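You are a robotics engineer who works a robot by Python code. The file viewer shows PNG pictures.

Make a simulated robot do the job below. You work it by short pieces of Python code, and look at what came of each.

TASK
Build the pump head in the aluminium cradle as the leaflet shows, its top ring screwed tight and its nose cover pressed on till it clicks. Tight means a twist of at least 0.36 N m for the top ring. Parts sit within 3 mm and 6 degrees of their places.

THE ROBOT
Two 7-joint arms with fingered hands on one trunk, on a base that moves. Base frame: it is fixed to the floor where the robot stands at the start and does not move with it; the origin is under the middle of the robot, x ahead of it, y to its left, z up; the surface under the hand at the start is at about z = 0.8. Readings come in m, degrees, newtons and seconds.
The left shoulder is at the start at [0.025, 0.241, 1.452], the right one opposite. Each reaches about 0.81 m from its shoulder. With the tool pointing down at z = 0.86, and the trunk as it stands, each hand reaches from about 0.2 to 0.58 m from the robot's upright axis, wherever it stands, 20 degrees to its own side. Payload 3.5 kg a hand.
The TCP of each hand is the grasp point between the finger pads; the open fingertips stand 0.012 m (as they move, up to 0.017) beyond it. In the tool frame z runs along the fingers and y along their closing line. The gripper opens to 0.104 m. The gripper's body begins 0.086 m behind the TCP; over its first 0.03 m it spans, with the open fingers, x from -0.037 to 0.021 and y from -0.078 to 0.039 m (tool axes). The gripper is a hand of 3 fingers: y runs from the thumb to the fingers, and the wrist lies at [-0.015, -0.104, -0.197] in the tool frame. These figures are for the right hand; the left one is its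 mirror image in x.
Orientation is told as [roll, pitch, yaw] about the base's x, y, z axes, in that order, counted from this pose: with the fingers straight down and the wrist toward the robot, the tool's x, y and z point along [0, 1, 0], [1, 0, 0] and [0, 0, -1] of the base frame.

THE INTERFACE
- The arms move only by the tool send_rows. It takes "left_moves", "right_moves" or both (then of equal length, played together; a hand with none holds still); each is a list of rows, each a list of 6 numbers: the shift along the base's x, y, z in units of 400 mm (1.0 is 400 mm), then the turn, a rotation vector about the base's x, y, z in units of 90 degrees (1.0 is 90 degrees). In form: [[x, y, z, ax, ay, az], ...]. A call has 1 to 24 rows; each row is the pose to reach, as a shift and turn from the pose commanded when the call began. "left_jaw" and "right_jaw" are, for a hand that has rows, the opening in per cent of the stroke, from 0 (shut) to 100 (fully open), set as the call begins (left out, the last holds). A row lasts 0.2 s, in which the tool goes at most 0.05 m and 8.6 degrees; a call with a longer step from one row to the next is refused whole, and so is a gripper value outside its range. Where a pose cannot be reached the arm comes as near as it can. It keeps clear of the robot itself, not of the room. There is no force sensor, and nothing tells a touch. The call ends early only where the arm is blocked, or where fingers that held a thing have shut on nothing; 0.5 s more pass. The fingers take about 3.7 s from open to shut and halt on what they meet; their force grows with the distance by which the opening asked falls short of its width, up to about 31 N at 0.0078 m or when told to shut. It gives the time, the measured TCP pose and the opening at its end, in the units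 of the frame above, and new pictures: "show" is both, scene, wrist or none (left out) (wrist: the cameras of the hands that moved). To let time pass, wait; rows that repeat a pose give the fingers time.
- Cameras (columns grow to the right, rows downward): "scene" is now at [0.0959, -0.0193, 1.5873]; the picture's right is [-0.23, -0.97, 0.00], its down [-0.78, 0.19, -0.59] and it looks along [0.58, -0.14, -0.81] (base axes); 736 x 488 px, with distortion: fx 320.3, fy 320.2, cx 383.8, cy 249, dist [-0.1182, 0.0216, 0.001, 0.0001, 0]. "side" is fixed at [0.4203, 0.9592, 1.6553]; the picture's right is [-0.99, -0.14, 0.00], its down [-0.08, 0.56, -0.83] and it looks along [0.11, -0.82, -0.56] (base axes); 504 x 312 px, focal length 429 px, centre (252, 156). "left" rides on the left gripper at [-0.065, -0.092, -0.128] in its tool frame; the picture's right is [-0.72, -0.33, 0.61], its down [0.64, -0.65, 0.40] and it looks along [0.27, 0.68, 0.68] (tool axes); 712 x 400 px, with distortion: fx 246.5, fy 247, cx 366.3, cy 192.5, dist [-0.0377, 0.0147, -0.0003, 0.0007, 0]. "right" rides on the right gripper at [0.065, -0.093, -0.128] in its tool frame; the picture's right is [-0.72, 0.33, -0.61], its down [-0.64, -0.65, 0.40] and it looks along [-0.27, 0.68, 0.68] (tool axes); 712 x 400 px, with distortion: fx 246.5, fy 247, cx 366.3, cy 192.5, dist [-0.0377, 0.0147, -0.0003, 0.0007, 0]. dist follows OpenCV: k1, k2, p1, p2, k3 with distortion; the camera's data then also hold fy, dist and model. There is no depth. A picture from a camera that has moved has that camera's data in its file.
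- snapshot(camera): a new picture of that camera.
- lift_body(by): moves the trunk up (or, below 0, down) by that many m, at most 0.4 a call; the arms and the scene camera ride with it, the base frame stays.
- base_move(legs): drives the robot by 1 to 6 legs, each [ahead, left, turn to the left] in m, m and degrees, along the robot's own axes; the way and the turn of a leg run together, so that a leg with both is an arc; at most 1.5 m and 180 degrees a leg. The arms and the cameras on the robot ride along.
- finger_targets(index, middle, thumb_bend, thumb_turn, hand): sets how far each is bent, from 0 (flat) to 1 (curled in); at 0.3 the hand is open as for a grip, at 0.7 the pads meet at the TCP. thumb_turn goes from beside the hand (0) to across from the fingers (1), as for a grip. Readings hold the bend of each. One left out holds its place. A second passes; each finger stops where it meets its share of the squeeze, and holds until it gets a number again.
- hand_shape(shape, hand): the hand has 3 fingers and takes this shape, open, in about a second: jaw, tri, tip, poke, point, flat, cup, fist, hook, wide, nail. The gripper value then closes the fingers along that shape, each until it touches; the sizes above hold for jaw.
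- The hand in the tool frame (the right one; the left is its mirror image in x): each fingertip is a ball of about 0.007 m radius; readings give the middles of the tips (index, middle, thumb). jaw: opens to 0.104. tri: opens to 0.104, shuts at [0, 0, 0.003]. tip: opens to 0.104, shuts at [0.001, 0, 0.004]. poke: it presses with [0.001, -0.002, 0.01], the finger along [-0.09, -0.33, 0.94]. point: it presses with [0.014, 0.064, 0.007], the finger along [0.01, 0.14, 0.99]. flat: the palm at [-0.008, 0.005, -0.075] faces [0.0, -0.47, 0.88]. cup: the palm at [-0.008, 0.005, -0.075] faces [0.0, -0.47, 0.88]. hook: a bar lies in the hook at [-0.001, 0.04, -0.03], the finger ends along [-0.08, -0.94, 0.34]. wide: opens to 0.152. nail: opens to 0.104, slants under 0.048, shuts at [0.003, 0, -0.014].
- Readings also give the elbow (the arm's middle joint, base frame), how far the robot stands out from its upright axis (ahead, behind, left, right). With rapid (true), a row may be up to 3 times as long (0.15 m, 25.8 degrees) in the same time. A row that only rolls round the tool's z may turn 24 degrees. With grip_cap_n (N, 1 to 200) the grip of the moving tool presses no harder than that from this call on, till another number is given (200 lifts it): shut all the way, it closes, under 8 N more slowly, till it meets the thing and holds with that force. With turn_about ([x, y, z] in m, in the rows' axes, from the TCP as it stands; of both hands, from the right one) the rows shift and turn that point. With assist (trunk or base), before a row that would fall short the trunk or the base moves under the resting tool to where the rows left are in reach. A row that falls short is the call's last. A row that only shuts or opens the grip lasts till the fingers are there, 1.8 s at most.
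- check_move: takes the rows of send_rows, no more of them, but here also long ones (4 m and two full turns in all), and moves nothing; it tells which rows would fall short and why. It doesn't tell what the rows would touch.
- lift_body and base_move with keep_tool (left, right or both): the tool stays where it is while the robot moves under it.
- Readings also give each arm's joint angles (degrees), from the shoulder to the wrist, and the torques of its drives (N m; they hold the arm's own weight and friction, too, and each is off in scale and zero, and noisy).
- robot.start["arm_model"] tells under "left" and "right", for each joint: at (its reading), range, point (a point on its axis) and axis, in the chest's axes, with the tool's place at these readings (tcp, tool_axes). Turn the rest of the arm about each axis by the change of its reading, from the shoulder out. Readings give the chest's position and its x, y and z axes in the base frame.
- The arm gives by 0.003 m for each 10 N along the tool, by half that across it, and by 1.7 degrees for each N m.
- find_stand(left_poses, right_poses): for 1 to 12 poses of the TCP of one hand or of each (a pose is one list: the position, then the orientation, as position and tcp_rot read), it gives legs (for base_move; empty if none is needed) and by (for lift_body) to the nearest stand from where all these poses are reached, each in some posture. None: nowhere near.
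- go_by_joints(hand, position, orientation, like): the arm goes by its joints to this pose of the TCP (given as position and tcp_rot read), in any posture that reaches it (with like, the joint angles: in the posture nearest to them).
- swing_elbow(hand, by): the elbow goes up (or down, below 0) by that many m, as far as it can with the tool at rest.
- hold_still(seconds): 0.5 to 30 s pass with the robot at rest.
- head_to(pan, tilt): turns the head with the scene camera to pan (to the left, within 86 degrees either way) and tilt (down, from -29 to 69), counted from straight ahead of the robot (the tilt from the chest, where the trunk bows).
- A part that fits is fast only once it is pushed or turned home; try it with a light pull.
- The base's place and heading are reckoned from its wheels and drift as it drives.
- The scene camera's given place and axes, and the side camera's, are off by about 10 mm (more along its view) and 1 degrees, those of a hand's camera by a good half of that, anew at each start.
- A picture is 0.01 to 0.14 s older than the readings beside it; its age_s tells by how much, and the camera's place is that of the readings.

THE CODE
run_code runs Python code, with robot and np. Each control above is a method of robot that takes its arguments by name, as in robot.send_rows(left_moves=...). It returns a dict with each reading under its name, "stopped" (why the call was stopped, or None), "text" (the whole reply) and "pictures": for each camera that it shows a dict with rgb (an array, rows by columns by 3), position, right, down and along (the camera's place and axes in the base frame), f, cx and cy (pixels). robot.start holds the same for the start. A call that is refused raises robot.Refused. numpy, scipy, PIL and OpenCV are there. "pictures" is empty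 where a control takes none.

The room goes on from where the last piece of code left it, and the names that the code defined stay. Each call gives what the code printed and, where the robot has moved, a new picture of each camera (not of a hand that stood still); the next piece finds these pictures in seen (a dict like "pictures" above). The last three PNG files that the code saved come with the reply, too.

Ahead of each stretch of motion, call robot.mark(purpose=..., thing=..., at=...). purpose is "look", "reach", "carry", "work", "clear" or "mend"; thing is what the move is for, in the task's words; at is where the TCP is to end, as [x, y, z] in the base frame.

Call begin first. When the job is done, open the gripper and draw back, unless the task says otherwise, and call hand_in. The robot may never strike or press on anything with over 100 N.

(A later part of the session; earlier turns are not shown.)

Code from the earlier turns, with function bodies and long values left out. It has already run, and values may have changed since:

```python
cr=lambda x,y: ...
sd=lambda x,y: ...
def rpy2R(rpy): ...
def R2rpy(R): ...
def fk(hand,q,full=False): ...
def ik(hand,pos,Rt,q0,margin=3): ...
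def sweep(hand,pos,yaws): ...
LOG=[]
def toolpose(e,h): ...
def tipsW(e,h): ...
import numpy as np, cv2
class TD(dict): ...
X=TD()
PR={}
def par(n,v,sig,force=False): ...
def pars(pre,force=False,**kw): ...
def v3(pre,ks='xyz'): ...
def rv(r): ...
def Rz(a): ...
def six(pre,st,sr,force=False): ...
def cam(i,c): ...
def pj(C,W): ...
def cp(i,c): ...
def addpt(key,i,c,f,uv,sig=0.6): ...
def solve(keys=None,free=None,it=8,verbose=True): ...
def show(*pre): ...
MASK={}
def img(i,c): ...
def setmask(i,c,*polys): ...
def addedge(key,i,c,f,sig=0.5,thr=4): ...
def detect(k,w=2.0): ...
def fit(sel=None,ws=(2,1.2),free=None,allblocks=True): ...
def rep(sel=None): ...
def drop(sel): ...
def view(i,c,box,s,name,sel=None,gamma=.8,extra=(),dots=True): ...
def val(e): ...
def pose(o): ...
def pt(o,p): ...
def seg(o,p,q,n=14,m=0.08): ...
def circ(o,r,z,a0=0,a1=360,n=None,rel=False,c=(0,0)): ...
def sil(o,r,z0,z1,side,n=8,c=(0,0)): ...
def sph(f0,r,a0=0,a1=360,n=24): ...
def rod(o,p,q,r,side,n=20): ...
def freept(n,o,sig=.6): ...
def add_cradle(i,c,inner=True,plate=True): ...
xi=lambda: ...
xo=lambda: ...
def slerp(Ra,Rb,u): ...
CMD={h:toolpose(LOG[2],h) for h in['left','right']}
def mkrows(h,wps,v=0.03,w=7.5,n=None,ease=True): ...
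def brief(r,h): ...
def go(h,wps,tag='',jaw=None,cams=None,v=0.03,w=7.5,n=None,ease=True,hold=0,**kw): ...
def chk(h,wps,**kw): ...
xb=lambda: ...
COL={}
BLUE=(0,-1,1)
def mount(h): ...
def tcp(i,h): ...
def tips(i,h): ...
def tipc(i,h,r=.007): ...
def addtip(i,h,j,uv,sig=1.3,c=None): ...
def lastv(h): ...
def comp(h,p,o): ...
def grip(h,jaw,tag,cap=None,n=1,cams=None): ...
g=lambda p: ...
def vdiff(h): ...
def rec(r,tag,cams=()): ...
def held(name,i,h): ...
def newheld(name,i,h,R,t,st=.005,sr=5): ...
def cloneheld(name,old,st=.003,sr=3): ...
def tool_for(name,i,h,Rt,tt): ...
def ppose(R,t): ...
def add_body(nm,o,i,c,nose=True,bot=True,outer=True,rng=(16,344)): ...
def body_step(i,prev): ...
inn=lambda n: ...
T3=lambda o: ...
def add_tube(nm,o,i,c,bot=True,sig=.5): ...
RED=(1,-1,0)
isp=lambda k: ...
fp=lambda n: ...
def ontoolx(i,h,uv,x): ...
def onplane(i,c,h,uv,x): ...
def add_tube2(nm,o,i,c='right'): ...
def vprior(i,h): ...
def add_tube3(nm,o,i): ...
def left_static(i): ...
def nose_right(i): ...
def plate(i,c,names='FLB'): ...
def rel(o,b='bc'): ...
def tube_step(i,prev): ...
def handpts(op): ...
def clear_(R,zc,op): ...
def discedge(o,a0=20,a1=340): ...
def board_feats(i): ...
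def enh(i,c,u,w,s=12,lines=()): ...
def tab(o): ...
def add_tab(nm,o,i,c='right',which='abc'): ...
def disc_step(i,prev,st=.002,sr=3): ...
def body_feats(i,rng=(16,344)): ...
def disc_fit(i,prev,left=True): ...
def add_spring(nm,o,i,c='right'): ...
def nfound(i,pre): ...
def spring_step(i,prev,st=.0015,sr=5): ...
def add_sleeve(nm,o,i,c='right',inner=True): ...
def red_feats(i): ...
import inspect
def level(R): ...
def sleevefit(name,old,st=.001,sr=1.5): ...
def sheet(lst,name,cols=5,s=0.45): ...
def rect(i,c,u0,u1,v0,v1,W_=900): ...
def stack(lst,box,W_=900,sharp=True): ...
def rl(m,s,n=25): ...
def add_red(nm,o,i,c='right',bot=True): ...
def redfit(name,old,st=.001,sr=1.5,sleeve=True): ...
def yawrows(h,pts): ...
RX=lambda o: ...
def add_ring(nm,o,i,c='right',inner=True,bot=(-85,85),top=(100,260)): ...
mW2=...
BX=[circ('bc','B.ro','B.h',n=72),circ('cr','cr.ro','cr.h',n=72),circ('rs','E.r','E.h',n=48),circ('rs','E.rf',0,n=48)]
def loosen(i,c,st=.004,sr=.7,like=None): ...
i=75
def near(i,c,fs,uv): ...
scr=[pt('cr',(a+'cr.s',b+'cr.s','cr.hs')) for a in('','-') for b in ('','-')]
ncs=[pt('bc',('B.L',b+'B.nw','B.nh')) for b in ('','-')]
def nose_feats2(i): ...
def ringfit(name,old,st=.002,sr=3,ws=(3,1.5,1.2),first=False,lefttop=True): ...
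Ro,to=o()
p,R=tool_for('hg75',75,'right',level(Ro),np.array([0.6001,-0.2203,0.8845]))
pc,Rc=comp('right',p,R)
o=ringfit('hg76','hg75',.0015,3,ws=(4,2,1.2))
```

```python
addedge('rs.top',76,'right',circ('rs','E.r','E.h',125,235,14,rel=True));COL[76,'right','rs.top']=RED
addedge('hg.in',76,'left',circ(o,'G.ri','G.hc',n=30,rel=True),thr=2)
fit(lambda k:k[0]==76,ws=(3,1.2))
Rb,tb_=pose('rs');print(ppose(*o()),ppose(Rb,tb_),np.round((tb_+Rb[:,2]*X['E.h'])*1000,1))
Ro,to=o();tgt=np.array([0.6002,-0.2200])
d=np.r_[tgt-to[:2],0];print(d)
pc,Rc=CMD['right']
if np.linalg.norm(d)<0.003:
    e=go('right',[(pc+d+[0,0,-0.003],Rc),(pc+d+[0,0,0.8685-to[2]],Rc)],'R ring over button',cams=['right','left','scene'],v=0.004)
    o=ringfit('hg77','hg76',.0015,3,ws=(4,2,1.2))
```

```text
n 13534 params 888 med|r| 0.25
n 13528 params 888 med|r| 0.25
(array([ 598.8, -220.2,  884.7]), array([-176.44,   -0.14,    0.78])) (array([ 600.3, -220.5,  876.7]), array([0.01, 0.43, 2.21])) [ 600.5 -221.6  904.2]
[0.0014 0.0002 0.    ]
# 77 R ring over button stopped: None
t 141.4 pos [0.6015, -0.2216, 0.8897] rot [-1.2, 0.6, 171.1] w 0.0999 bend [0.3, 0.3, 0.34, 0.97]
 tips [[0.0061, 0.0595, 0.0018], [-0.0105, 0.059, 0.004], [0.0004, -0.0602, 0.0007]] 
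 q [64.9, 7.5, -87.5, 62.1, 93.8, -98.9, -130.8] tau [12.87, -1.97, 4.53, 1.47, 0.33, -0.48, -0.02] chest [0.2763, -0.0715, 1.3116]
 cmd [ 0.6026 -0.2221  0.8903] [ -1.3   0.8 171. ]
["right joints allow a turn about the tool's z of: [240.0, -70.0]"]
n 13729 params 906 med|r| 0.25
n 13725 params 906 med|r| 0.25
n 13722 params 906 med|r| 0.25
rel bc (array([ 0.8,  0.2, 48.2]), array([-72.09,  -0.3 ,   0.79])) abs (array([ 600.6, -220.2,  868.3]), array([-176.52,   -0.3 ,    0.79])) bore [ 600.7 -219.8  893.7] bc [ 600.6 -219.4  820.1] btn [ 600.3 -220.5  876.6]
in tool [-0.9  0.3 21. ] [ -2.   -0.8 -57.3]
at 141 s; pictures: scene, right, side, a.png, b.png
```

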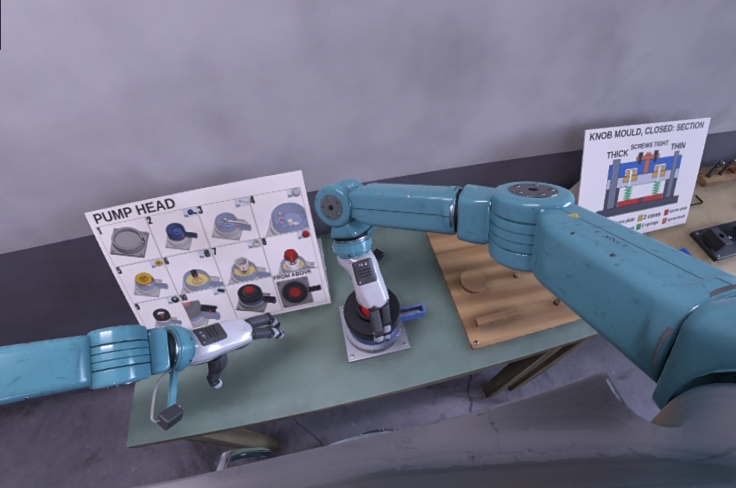

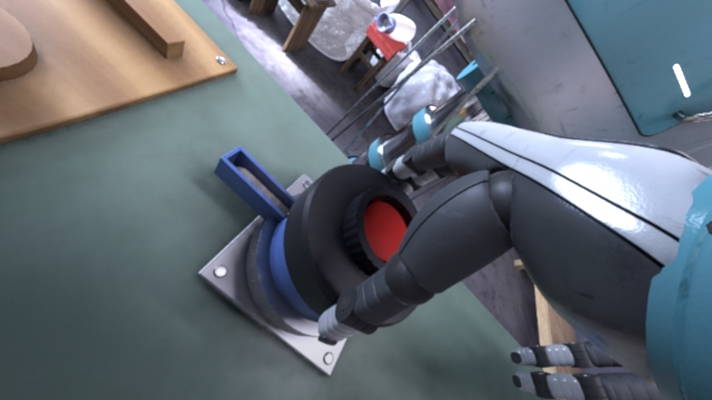

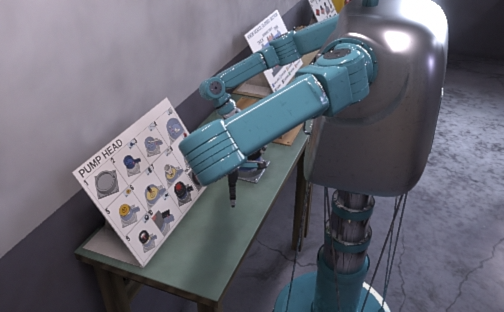

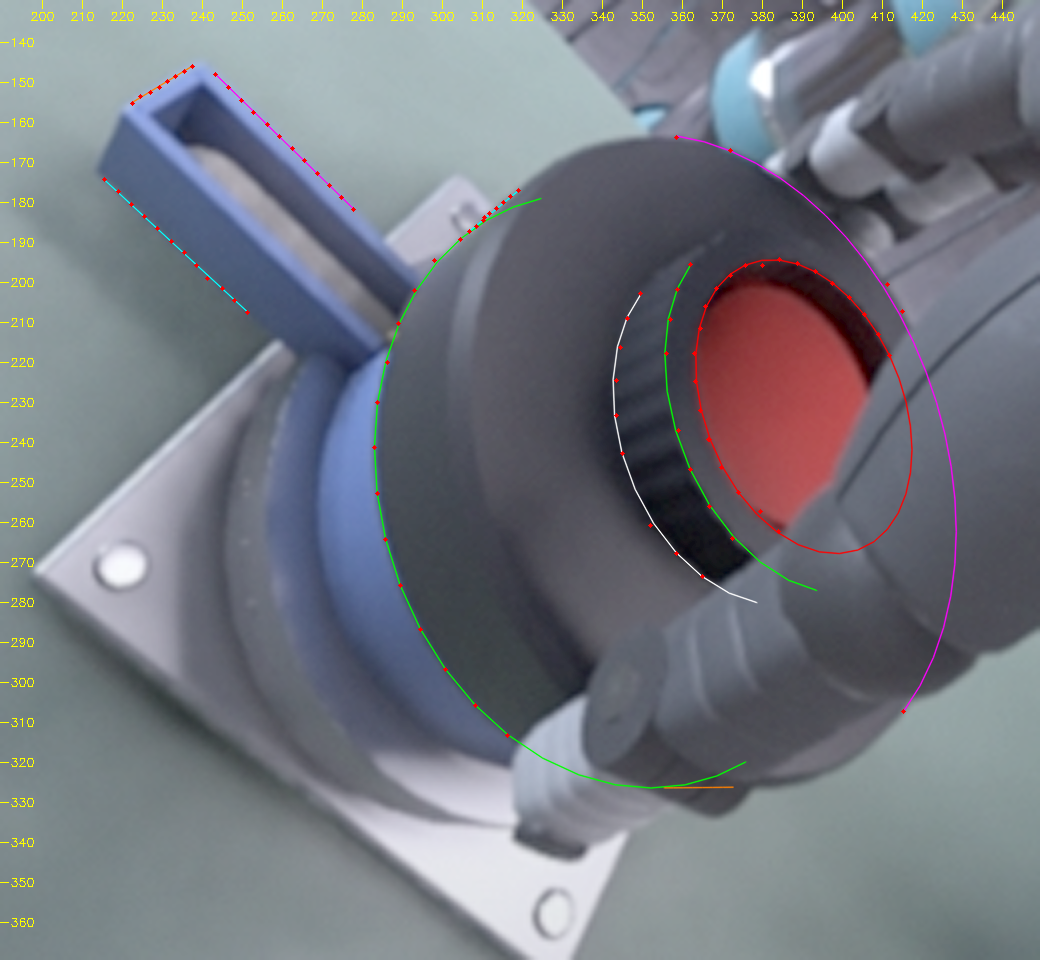

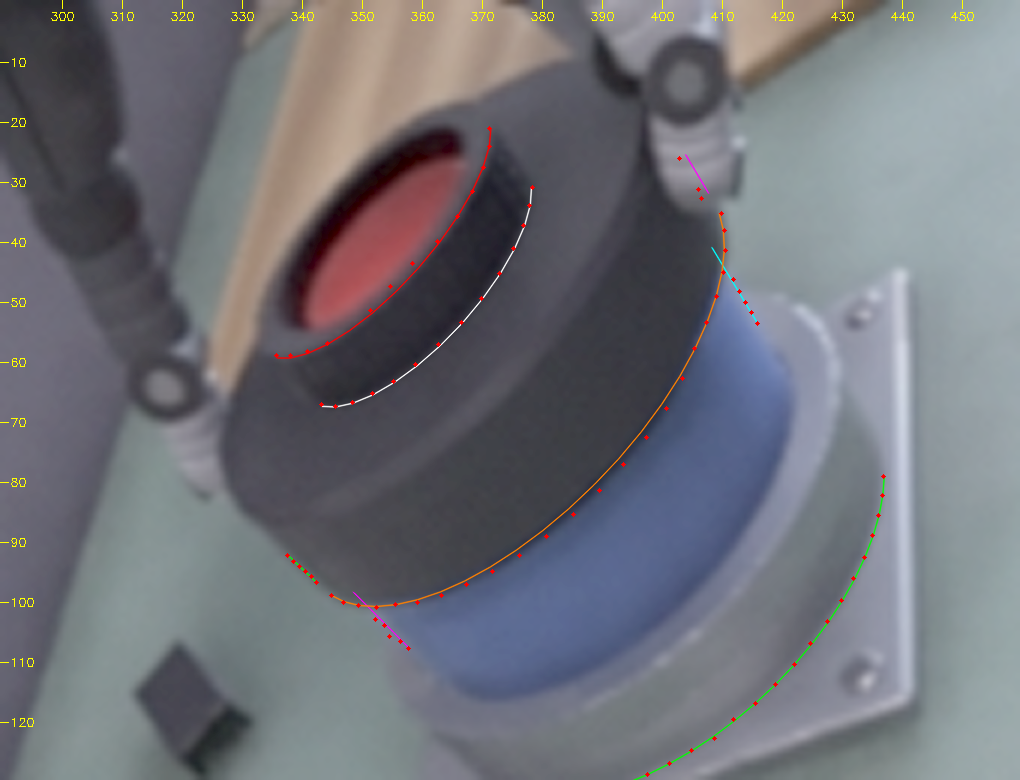

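```python
pc,Rc=CMD['right']
d=np.array([-0.0002,0.0005,0])
e=go('right',[(pc+d+[0,0,-0.002],Rc),(pc+d+[0,0,-0.008],Rc)],'R ring on body',cams=['right','left','scene'],v=0.003)
_ls=left_static
def left_static(i):
    MASK[i,'left']=MASK[5,'left']
    addedge('cr.foot',i,'left',circ('cr','cr.ro','cr.hp',-60,60,rel=True),sig=1)
    for s_ in(-1,1): addedge('bc.s%d'%s_,i,'left',sil('bc','B.ro',.014,.026,s_),sig=1);COL[i,'left','bc.s%d'%s_]=BLUE
o=ringfit('hg78','hg77',.0015,3,ws=(4,2,1.2))
```

```text
# 78 R ring on body stopped: None
t 142.4 pos [0.6013, -0.2211, 0.8823] rot [-1.3, 0.7, 171.1] w 0.0999 bend [0.3, 0.3, 0.34, 0.97]
 tips [[0.0061, 0.0595, 0.0018], [-0.0105, 0.059, 0.004], [0.0004, -0.0602, 0.0007]] 
 q [64.2, 6.9, -87.8, 60.7, 93.2, -98.3, -131.7] tau [12.66, -1.39, 5.04, 2.03, 0.54, -0.59, -0.02] chest [0.2765, -0.0716, 1.3115]
 cmd [ 0.6024 -0.2216  0.8823] [ -1.3   0.8 171. ]
["right joints allow a turn about the tool's z of: [240.0, -60.0]"]
n 13924 params 924 med|r| 0.25
n 13917 params 924 med|r| 0.25
n 13912 params 924 med|r| 0.25
rel bc (array([ 0.6,  0. , 40.5]), array([-72.09,  -0.45,   0.9 ])) abs (array([ 600.5, -220. ,  860.6]), array([-176.51,   -0.45,    0.9 ])) bore [ 600.7 -219.6  885.9] bc [ 600.6 -219.4  820.1] btn [ 600.3 -220.4  876.6]
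in tool [-1.1  0.1 20.8] [ -2.2  -1.  -57.2]
at 142 s; pictures: scene, right, side, a.png, b.png
```

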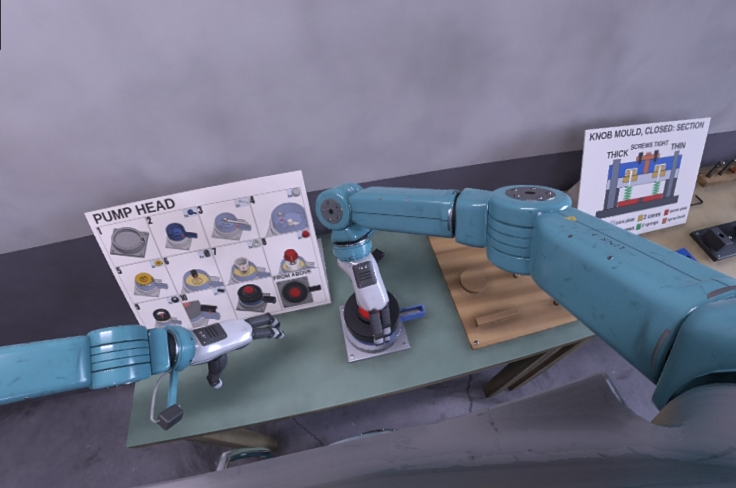

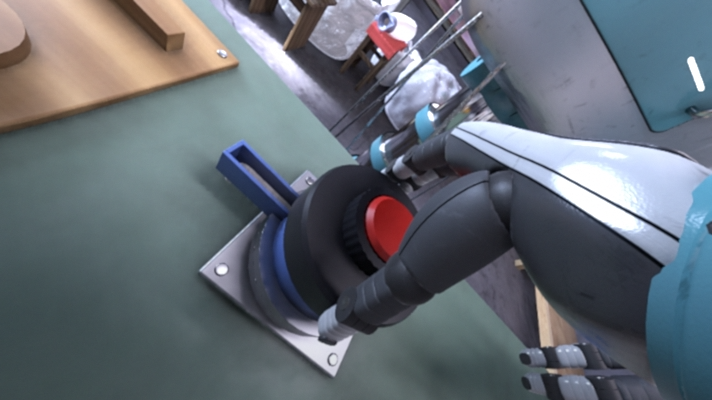

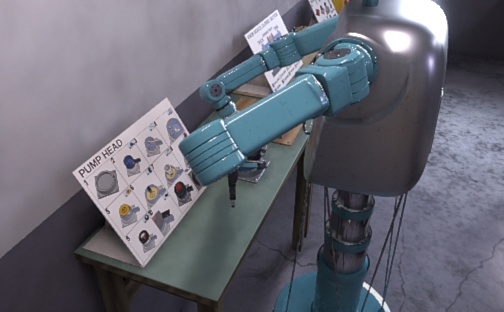

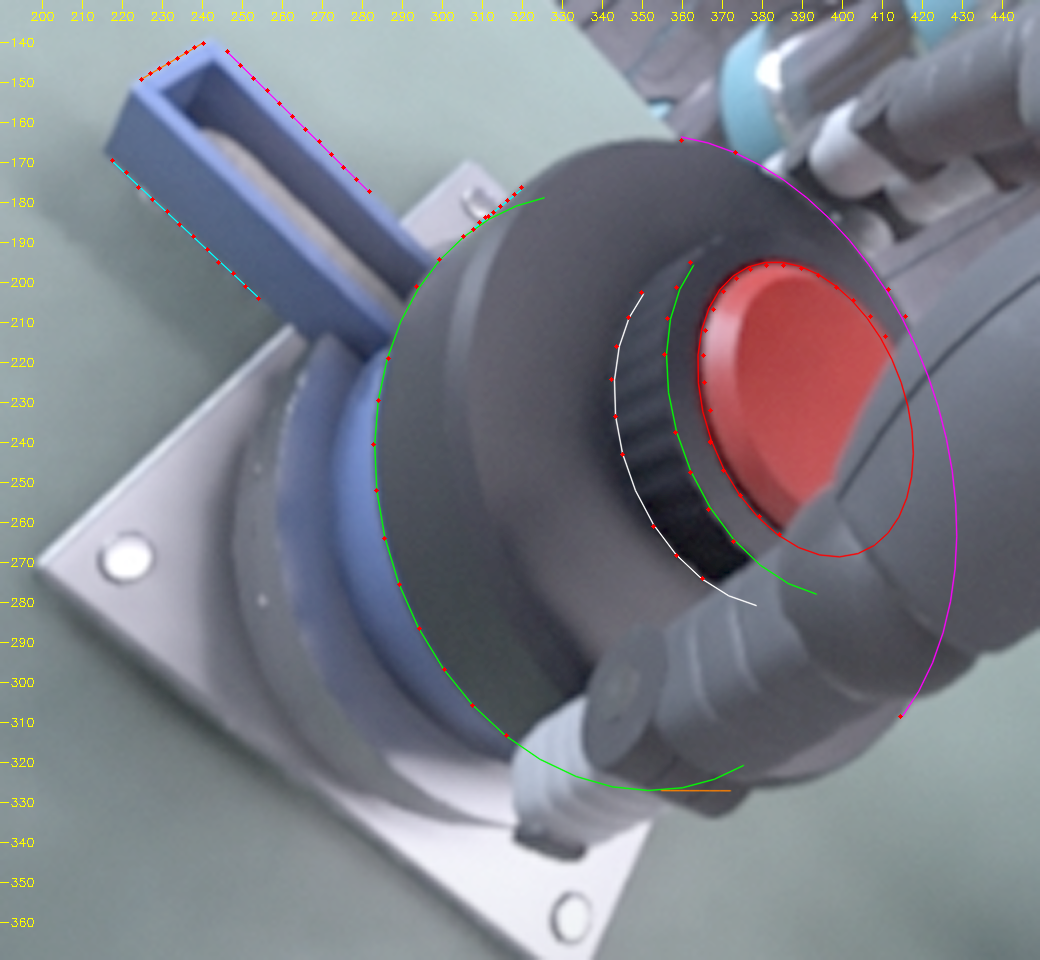

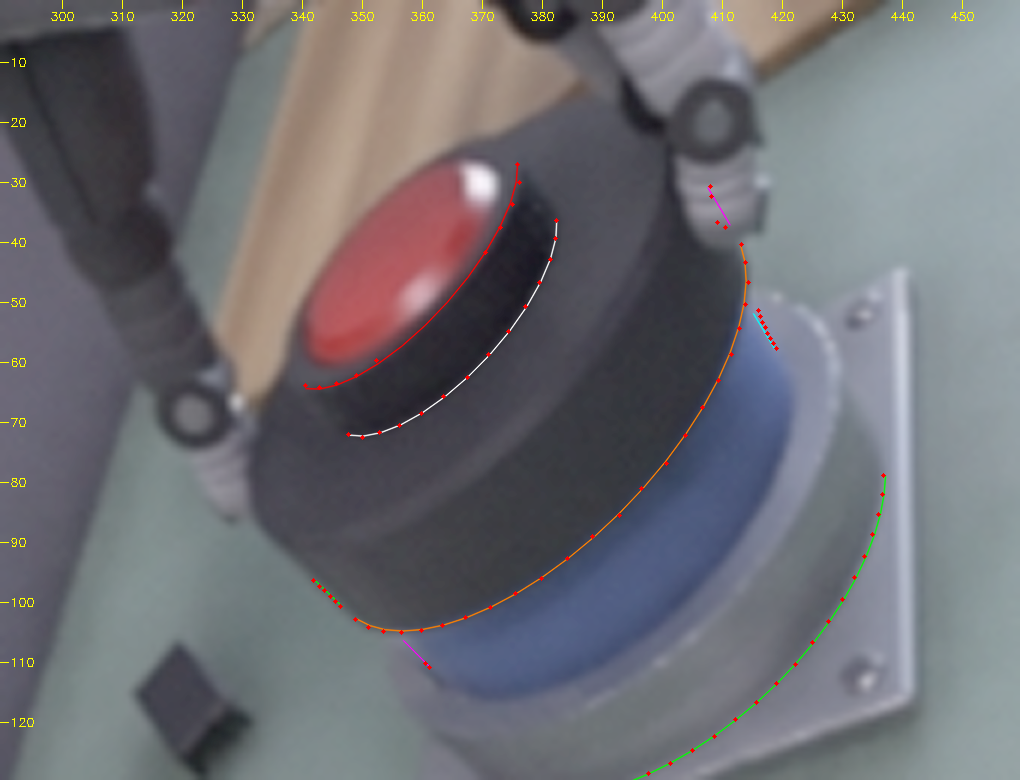

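```python
drop(lambda k:k[0]==78 and k[2]=='hg.in')
def ringfit(name,old,st=.002,sr=3,ws=(3,1.5,1.2),nose=2):
    i=len(LOG)-1
    loosen(i,'right',.0012,.15);setmask(i,'right',mW2)
    cloneheld(name,old,st,sr);o=held(name,i,'right')
    add_ring('hg',o,i);drop(lambda k:k[0]==i and k[2]=='hg.in')
    if nose==2: nose_feats2(i)
    elif nose==1: nose_right(i)
    left_static(i)
    addedge('hg.bot',i,'left',circ(o,'G.ro',0,-75,75,24,rel=True))
    addedge('hg.ct',i,'left',circ(o,'G.rc','G.hc',-70,70,14,rel=True),thr=2)
    addedge('hg.cf',i,'left',circ(o,'G.rc','G.hs',-70,70,14,rel=True),thr=2)
    fit(lambda k:k[0]==i,ws=ws)
    print('rel bc',rel(o,'bc'),'abs',ppose(*o()),'bc',ppose(*pose('bc')))
    p,R=tcp(i,'right');print('in tool',np.round(R.T@(o()[1]-p)*1000,1),np.round(np.degrees(R.T@o()[0][:,2]),1))
    view(i,'right',(190,130,450,370),4,'a.png',gamma=0.6)
    view(i,'left',(290,0,460,130),6,'b.png',gamma=0.6)
    return o
pc,Rc=CMD['right']
e=go('right',[(pc+[0,0.0002,-0.004],Rc)],'R ring on thread',cams=['right','left','scene'],n=2,ease=False)
o=ringfit('hg79','hg78',.0015,3,ws=(3,1.2))
```

```text
# 79 R ring on thread stopped: None
t 143.3 pos [0.6004, -0.2219, 0.8817] rot [-1.3, 0.7, 171.1] w 0.1 bend [0.3, 0.3, 0.34, 0.97]
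 tips [[0.0061, 0.0595, 0.0018], [-0.0105, 0.059, 0.004], [0.0004, -0.0602, 0.0007]] 
 q [64.1, 6.7, -87.7, 60.3, 93.1, -98.3, -131.9] tau [11.15, -1.85, 3.59, 1.1, 0.03, 0.12, -0.09] chest [0.2759, -0.0715, 1.3117]
 cmd [ 0.6024 -0.2214  0.8783] [ -1.3   0.8 171. ]
["right joints allow a turn about the tool's z of: [240.0, -60.0]"]
n 14057 params 942 med|r| 0.25
n 14048 params 942 med|r| 0.25
rel bc (array([ 0.4, -0. , 40.2]), array([-72.11,  -0.31,   0.59])) abs (array([ 600.5, -219.7,  860.3]), array([-176.54,   -0.31,    0.59])) bc (array([ 600.6, -219.4,  820.1]), array([-104.43,    0.  ,    0.  ]))
in tool [-1.1  0.3 20.4] [ -1.9  -0.9 -57.3]
at 143 s; pictures: scene, side, a.png, b.png
```

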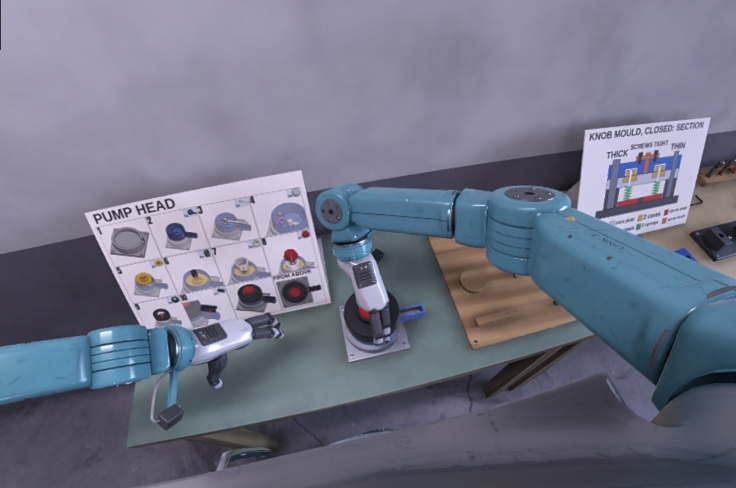

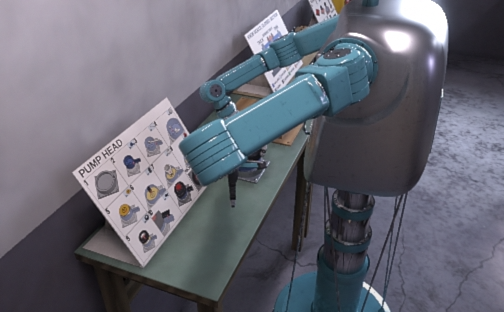

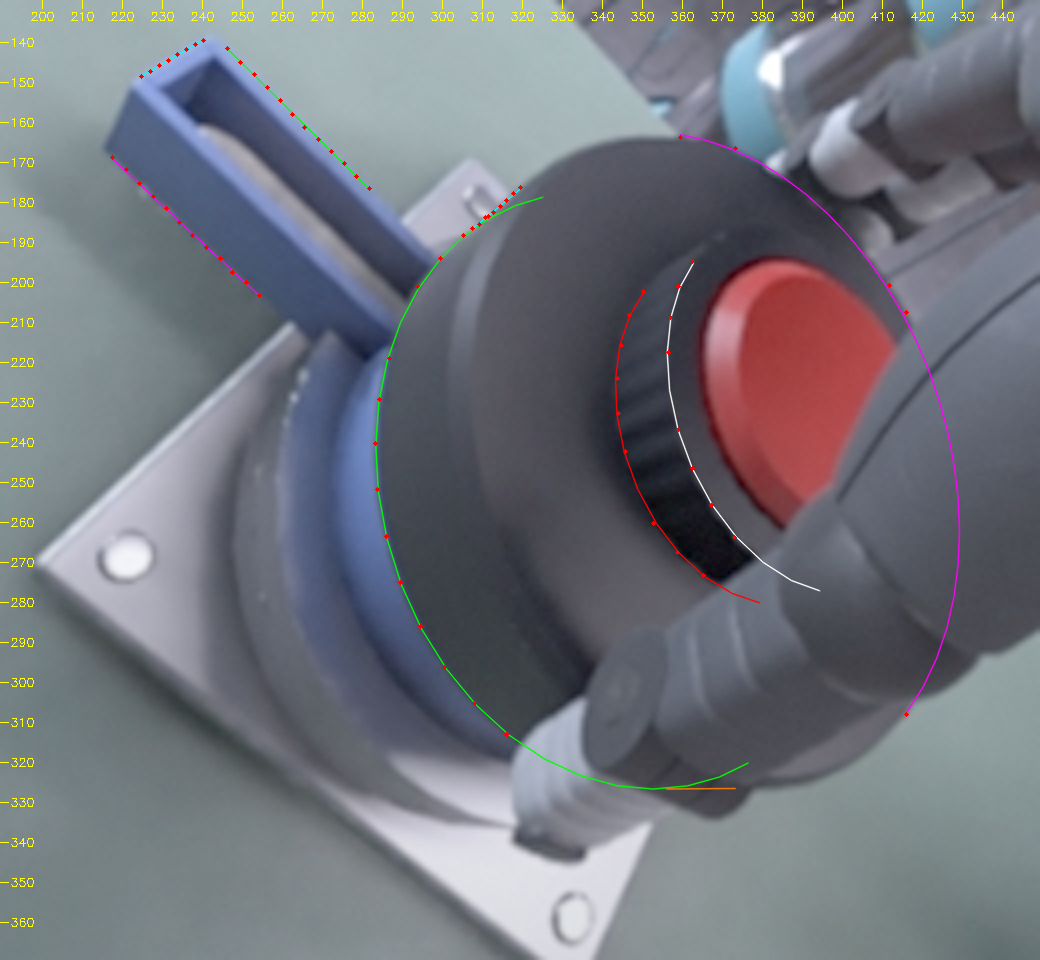

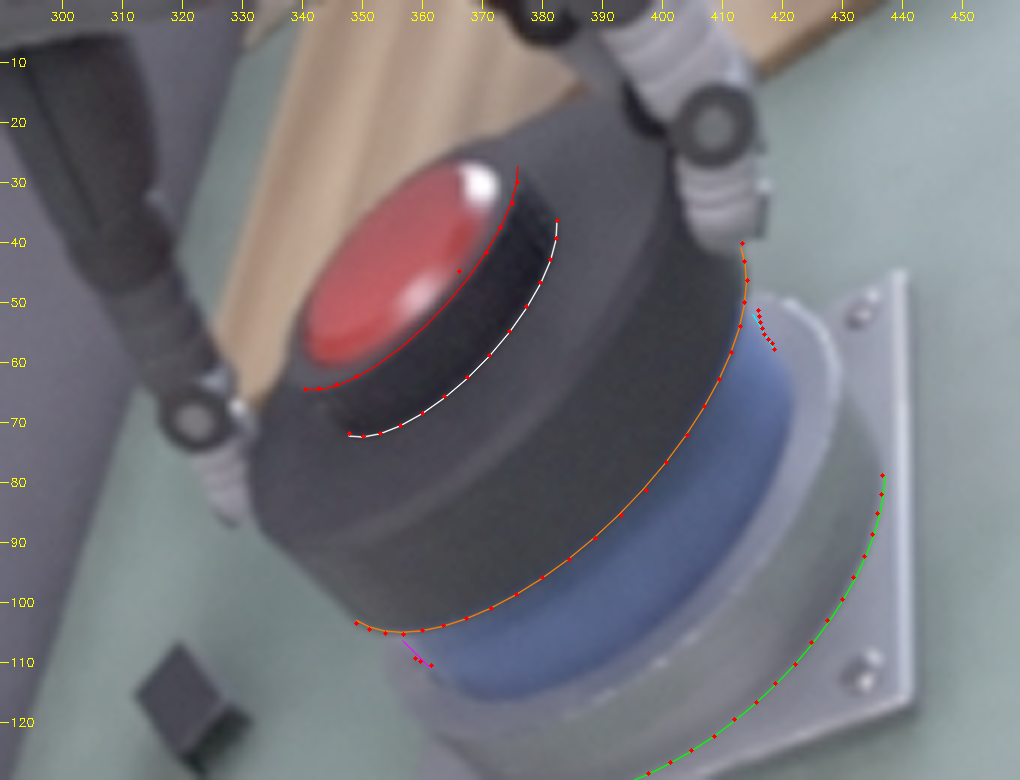

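```python
r_tool=np.array([-0.0011,0.0003,0.0204])
YAW={'right':171.0}
def turn(deg,dz=0.,dxy=(0,0),tag='turn',w=8.0,jaw=None,cams=('right','left','scene'),ease=True,hold=0,**kw):
    p0,R0_=CMD['right'];c0=p0+R0_@r_tool
    n=int(np.ceil(abs(deg)/w))+(1 if ease else 0);wt=np.ones(n)
    if ease and n>2: wt[0]=wt[-1]=.5
    rows=[]
    for u in np.cumsum(wt)/wt.sum():
        R=Rz(np.radians(deg*u))@R0_;p=c0+np.array([dxy[0],dxy[1],dz])*u-R@r_tool
        rows.append([*map(float,(p-p0)/.4),0.,0.,float(deg*u/90)])
    rows+=[rows[-1]]*hold
    a={} if jaw is None else dict(right_jaw=jaw)
    r=robot.send_rows(right_moves=rows,**a,**kw)
    if r.get('stopped'): print(r['text']);CMD['right']=toolpose(r,'right')
    else: CMD['right']=(p,R);YAW['right']+=deg
    e=rec(r,tag,list(cams));brief(r,'right')
    ex=[l for l in r['text'].split('\n') if not l.startswith(('left_','right_','time_s','trunk','robot x','stands','chest','head'))]
    if ex: print(ex)
    return e
p0,R0_=CMD['right'];print('cmd centre',p0+R0_@r_tool)
robot.mark(purpose='work',thing='top ring',at=[0.602,-0.219,0.878])
e=turn(-111,dz=0.0,dxy=(0.0003,0.0001),tag='R screw 1a')
o=ringfit('hg80','hg79',.0015,3,ws=(4,2,1.2),nose=0)
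```

```text
cmd centre [ 0.6026 -0.2198  0.8579]
# 80 R screw 1a stopped: None
t 146.7 pos [0.5995, -0.2183, 0.8812] rot [-1.3, 0.8, 60.1] w 0.1053 bend [0.31, 0.3, 0.34, 0.97]
 tips [[0.0061, 0.0595, 0.0018], [-0.0105, 0.059, 0.004], [0.0003, -0.0608, 0.0015]] 
 q [44.9, 36.8, -74.2, 104.9, 56.7, -49.3, -14.0] tau [9.06, 1.81, 5.07, 2.52, -0.28, 0.53, -0.01] chest [0.2758, -0.0715, 1.3113]
 cmd [ 0.6015 -0.219   0.8783] [-1.3  0.8 60. ]
["right joints allow a turn about the tool's z of: [130.0, -180.0]"]
n 14181 params 960 med|r| 0.25
n 14179 params 960 med|r| 0.25
n 14177 params 960 med|r| 0.25
rel bc (array([-1.3,  0.5, 39.4]), array([176.84,  -0.24,   0.09])) abs (array([ 601.5, -218.2,  859.5]), array([72.41, -0.24,  0.09])) bc (array([ 600.6, -219.4,  820.1]), array([-104.43,    0.  ,    0.  ]))
in tool [-1.2  0.  20.6] [ -1.4  -1.  -57.3]
at 147 s; pictures: scene, right, side, a.png, b.png
```

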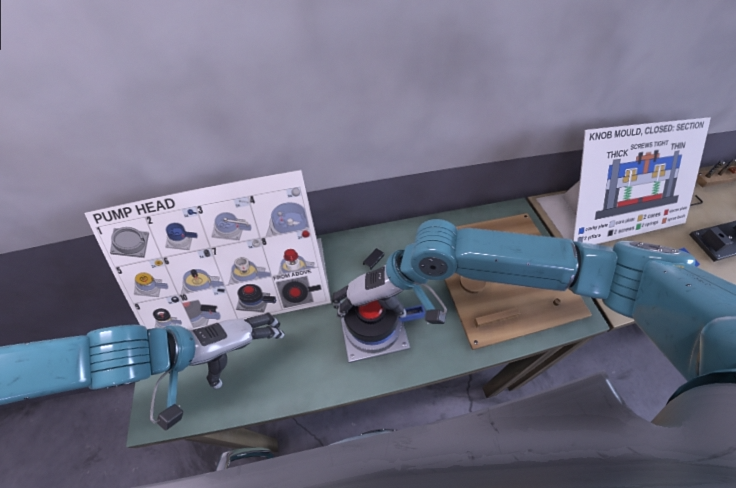

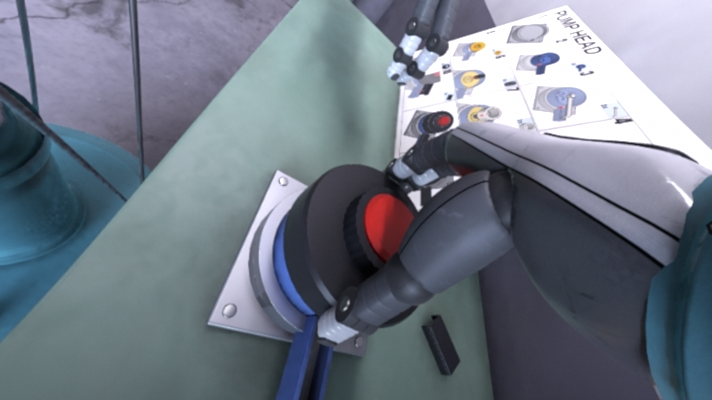

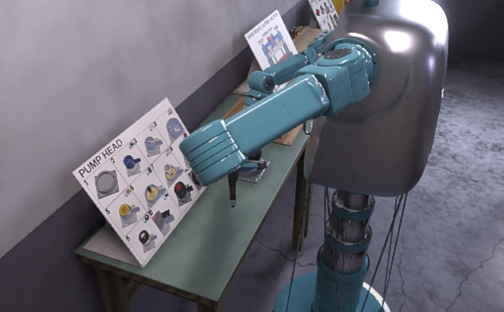

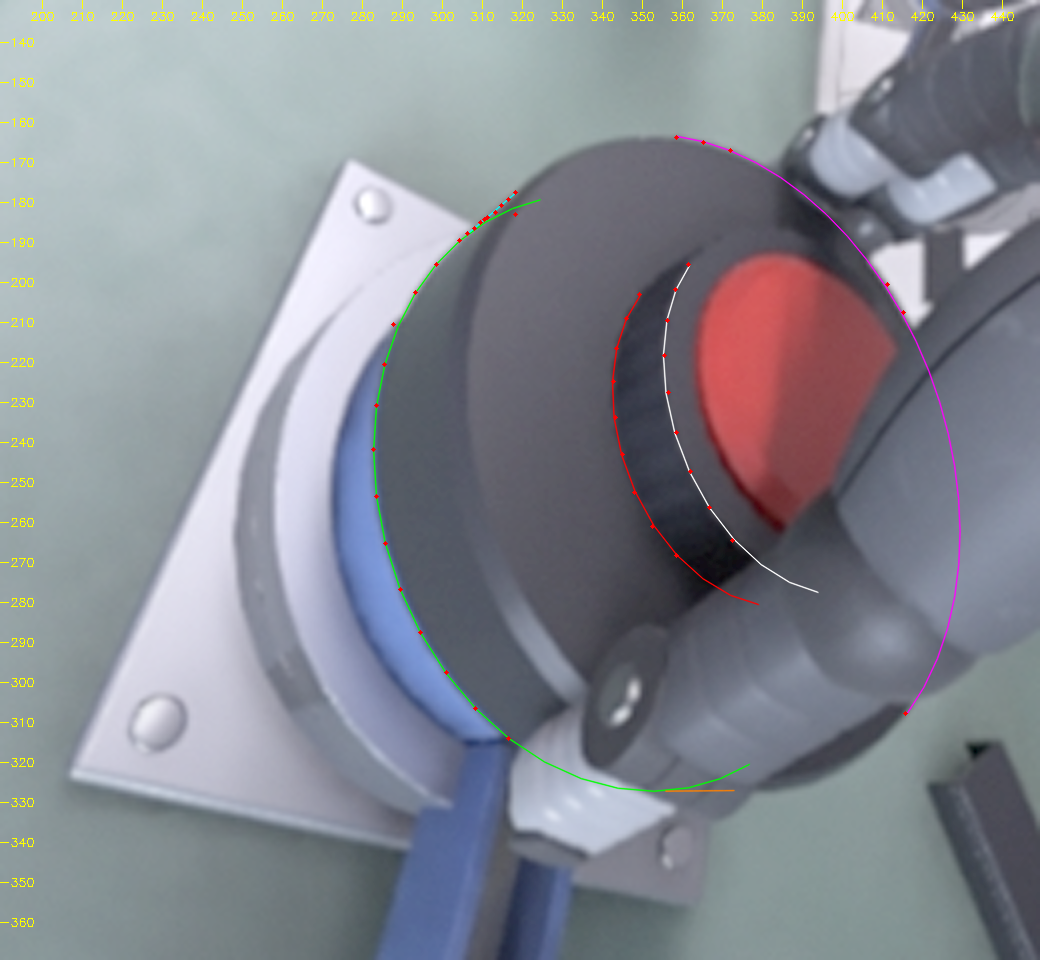

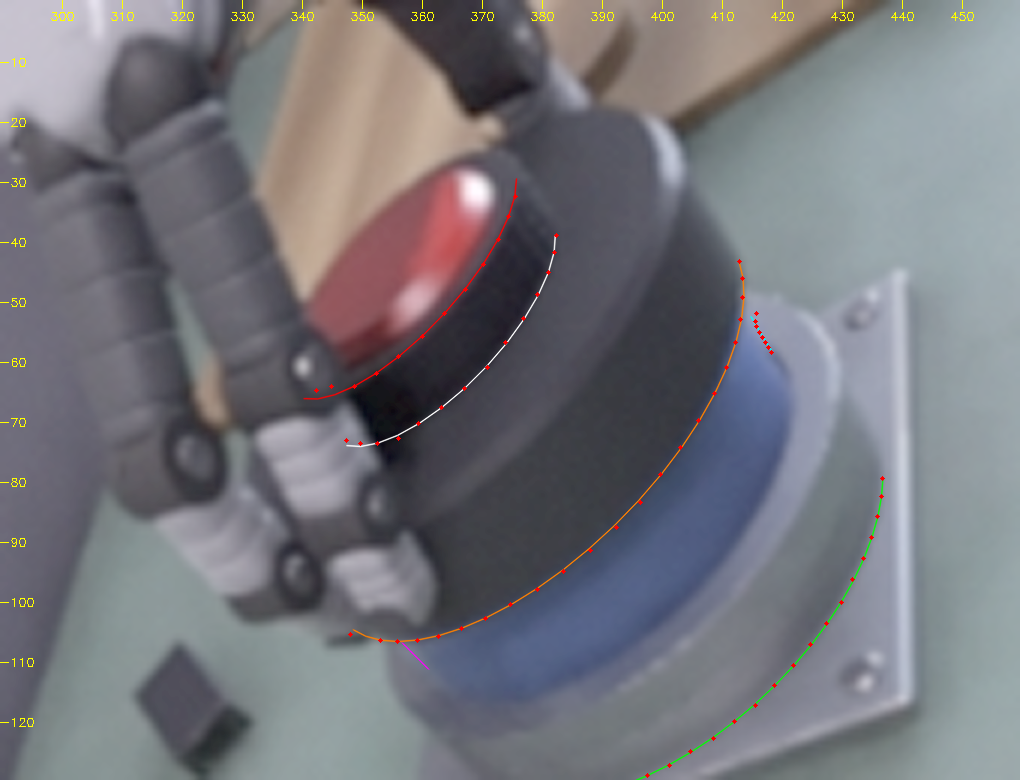

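```python
e=turn(-112,dz=-0.0004,dxy=(0.0002,-0.0005),tag='R screw 1b')
o=ringfit('hg81','hg80',.0015,3,ws=(4,2,1.2),nose=0)
```

```text
# 81 R screw 1b stopped: None
t 150.1 pos [0.6032, -0.2175, 0.8806] rot [-1.1, 0.6, -51.8] w 0.1051 bend [0.3, 0.3, 0.34, 0.97]
 tips [[0.0061, 0.0595, 0.0018], [-0.0101, 0.0596, 0.004], [-0.0003, -0.0601, 0.0015]] 
 q [18.4, 3.3, -54.8, 101.5, -23.3, -107.4, 82.7] tau [6.06, -2.75, 2.14, 3.09, -0.41, -0.54, 0.0] chest [0.276, -0.0713, 1.3115]
 cmd [ 0.6043 -0.2193  0.8779] [ -1.3   0.8 -52. ]
["right joints allow a turn about the tool's z of: [20.0, -280.0]"]
n 14310 params 978 med|r| 0.25
n 14301 params 978 med|r| 0.25
n 14295 params 978 med|r| 0.25
rel bc (array([-1.1,  0.7, 39. ]), array([64.91, -0.23, -0.03])) abs (array([ 601.6, -218.5,  859.1]), array([-39.52,  -0.23,  -0.03])) bc (array([ 600.6, -219.4,  820.1]), array([-104.43,    0.  ,    0.  ]))
in tool [-1.3 -0.  20.7] [ -1.1  -0.9 -57.3]
at 150 s; pictures: scene, right, side, a.png, b.png
```

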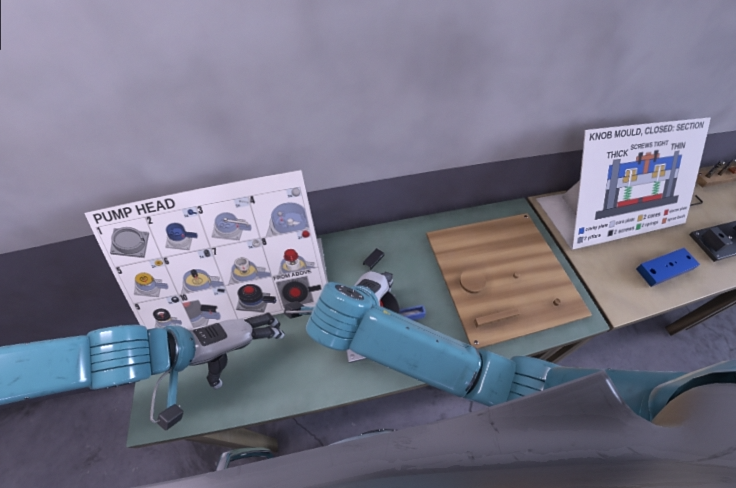

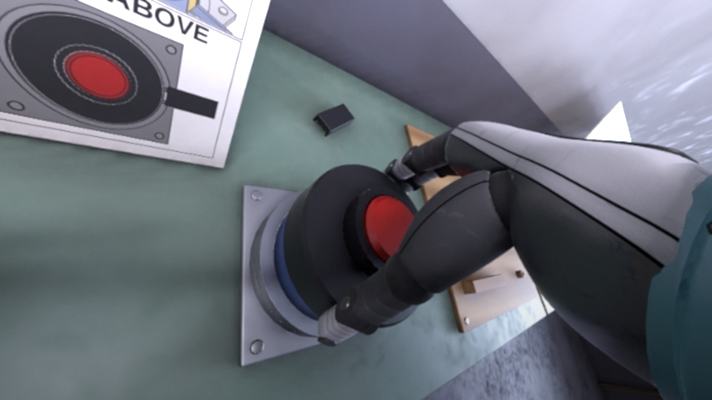

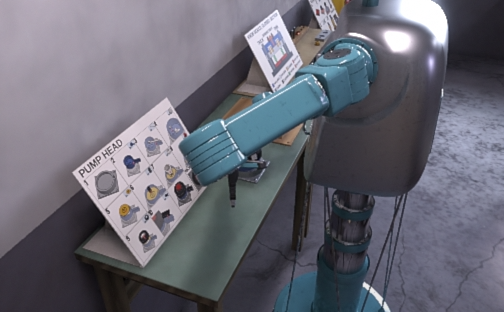

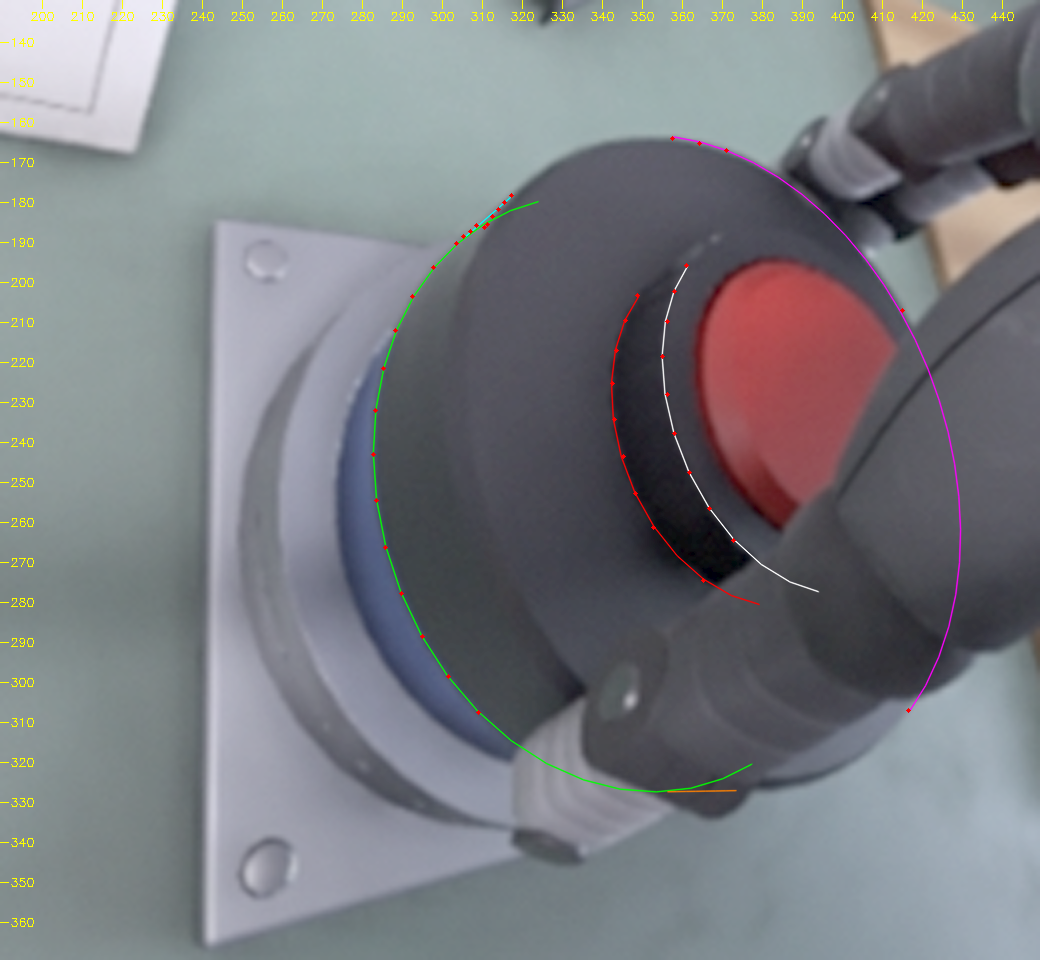

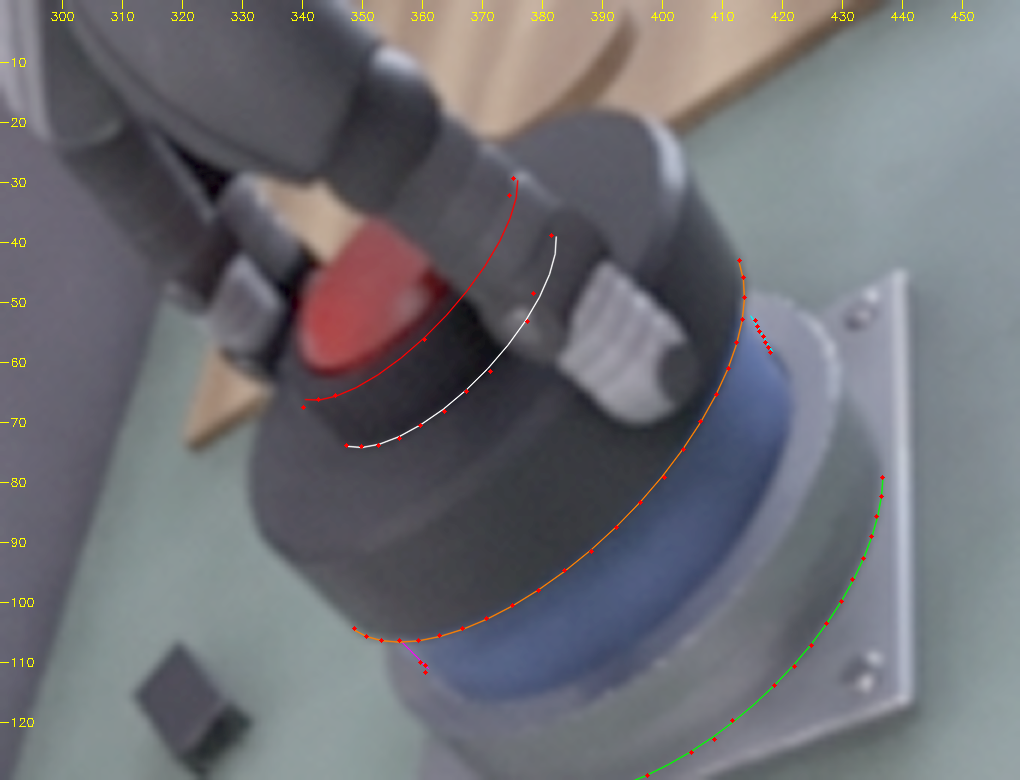

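```python
robot.mark(purpose='work',thing='top ring',at=[0.602,-0.22,0.878])
e=grip('right',80,'R open ring',cams=['right','left'])
o=ringfit('hg82','hg81',.003,2,ws=(5,3,1.2),nose=0)
```

```text
# 82 R open ring stopped: None
t 151.5 pos [0.6012, -0.2189, 0.877] rot [-1.4, 0.8, -52.1] w 0.1229 bend [0.25, 0.25, 0.0, 1.0]
 tips [[0.0059, 0.0677, -0.0024], [-0.0114, 0.0674, -0.0006], [0.0005, -0.0694, -0.0027]] 
 q [18.3, 3.4, -54.8, 101.3, -23.4, -107.4, 82.9] tau [7.35, -4.26, 2.1, 4.83, -0.48, -0.02, -0.06] chest [0.2763, -0.0715, 1.3115]
 cmd [ 0.6043 -0.2193  0.8779] [ -1.3   0.8 -52. ]
["right joints allow a turn about the tool's z of: [20.0, -280.0]"]
n 14423 params 996 med|r| 0.25
n 14423 params 996 med|r| 0.25
n 14416 params 996 med|r| 0.25
rel bc (array([-0.6,  0.8, 38.8]), array([64.67, -0.22, -0.17])) abs (array([ 601.6, -219. ,  858.8]), array([-39.76,  -0.22,  -0.17])) bc (array([ 600.7, -219.4,  820.1]), array([-104.43,    0.  ,    0.  ]))
in tool [ 0.3 -0.1 18.3] [ -1.3  -1.  -57.3]
at 152 s; pictures: scene, right, side, a.png, b.png
```

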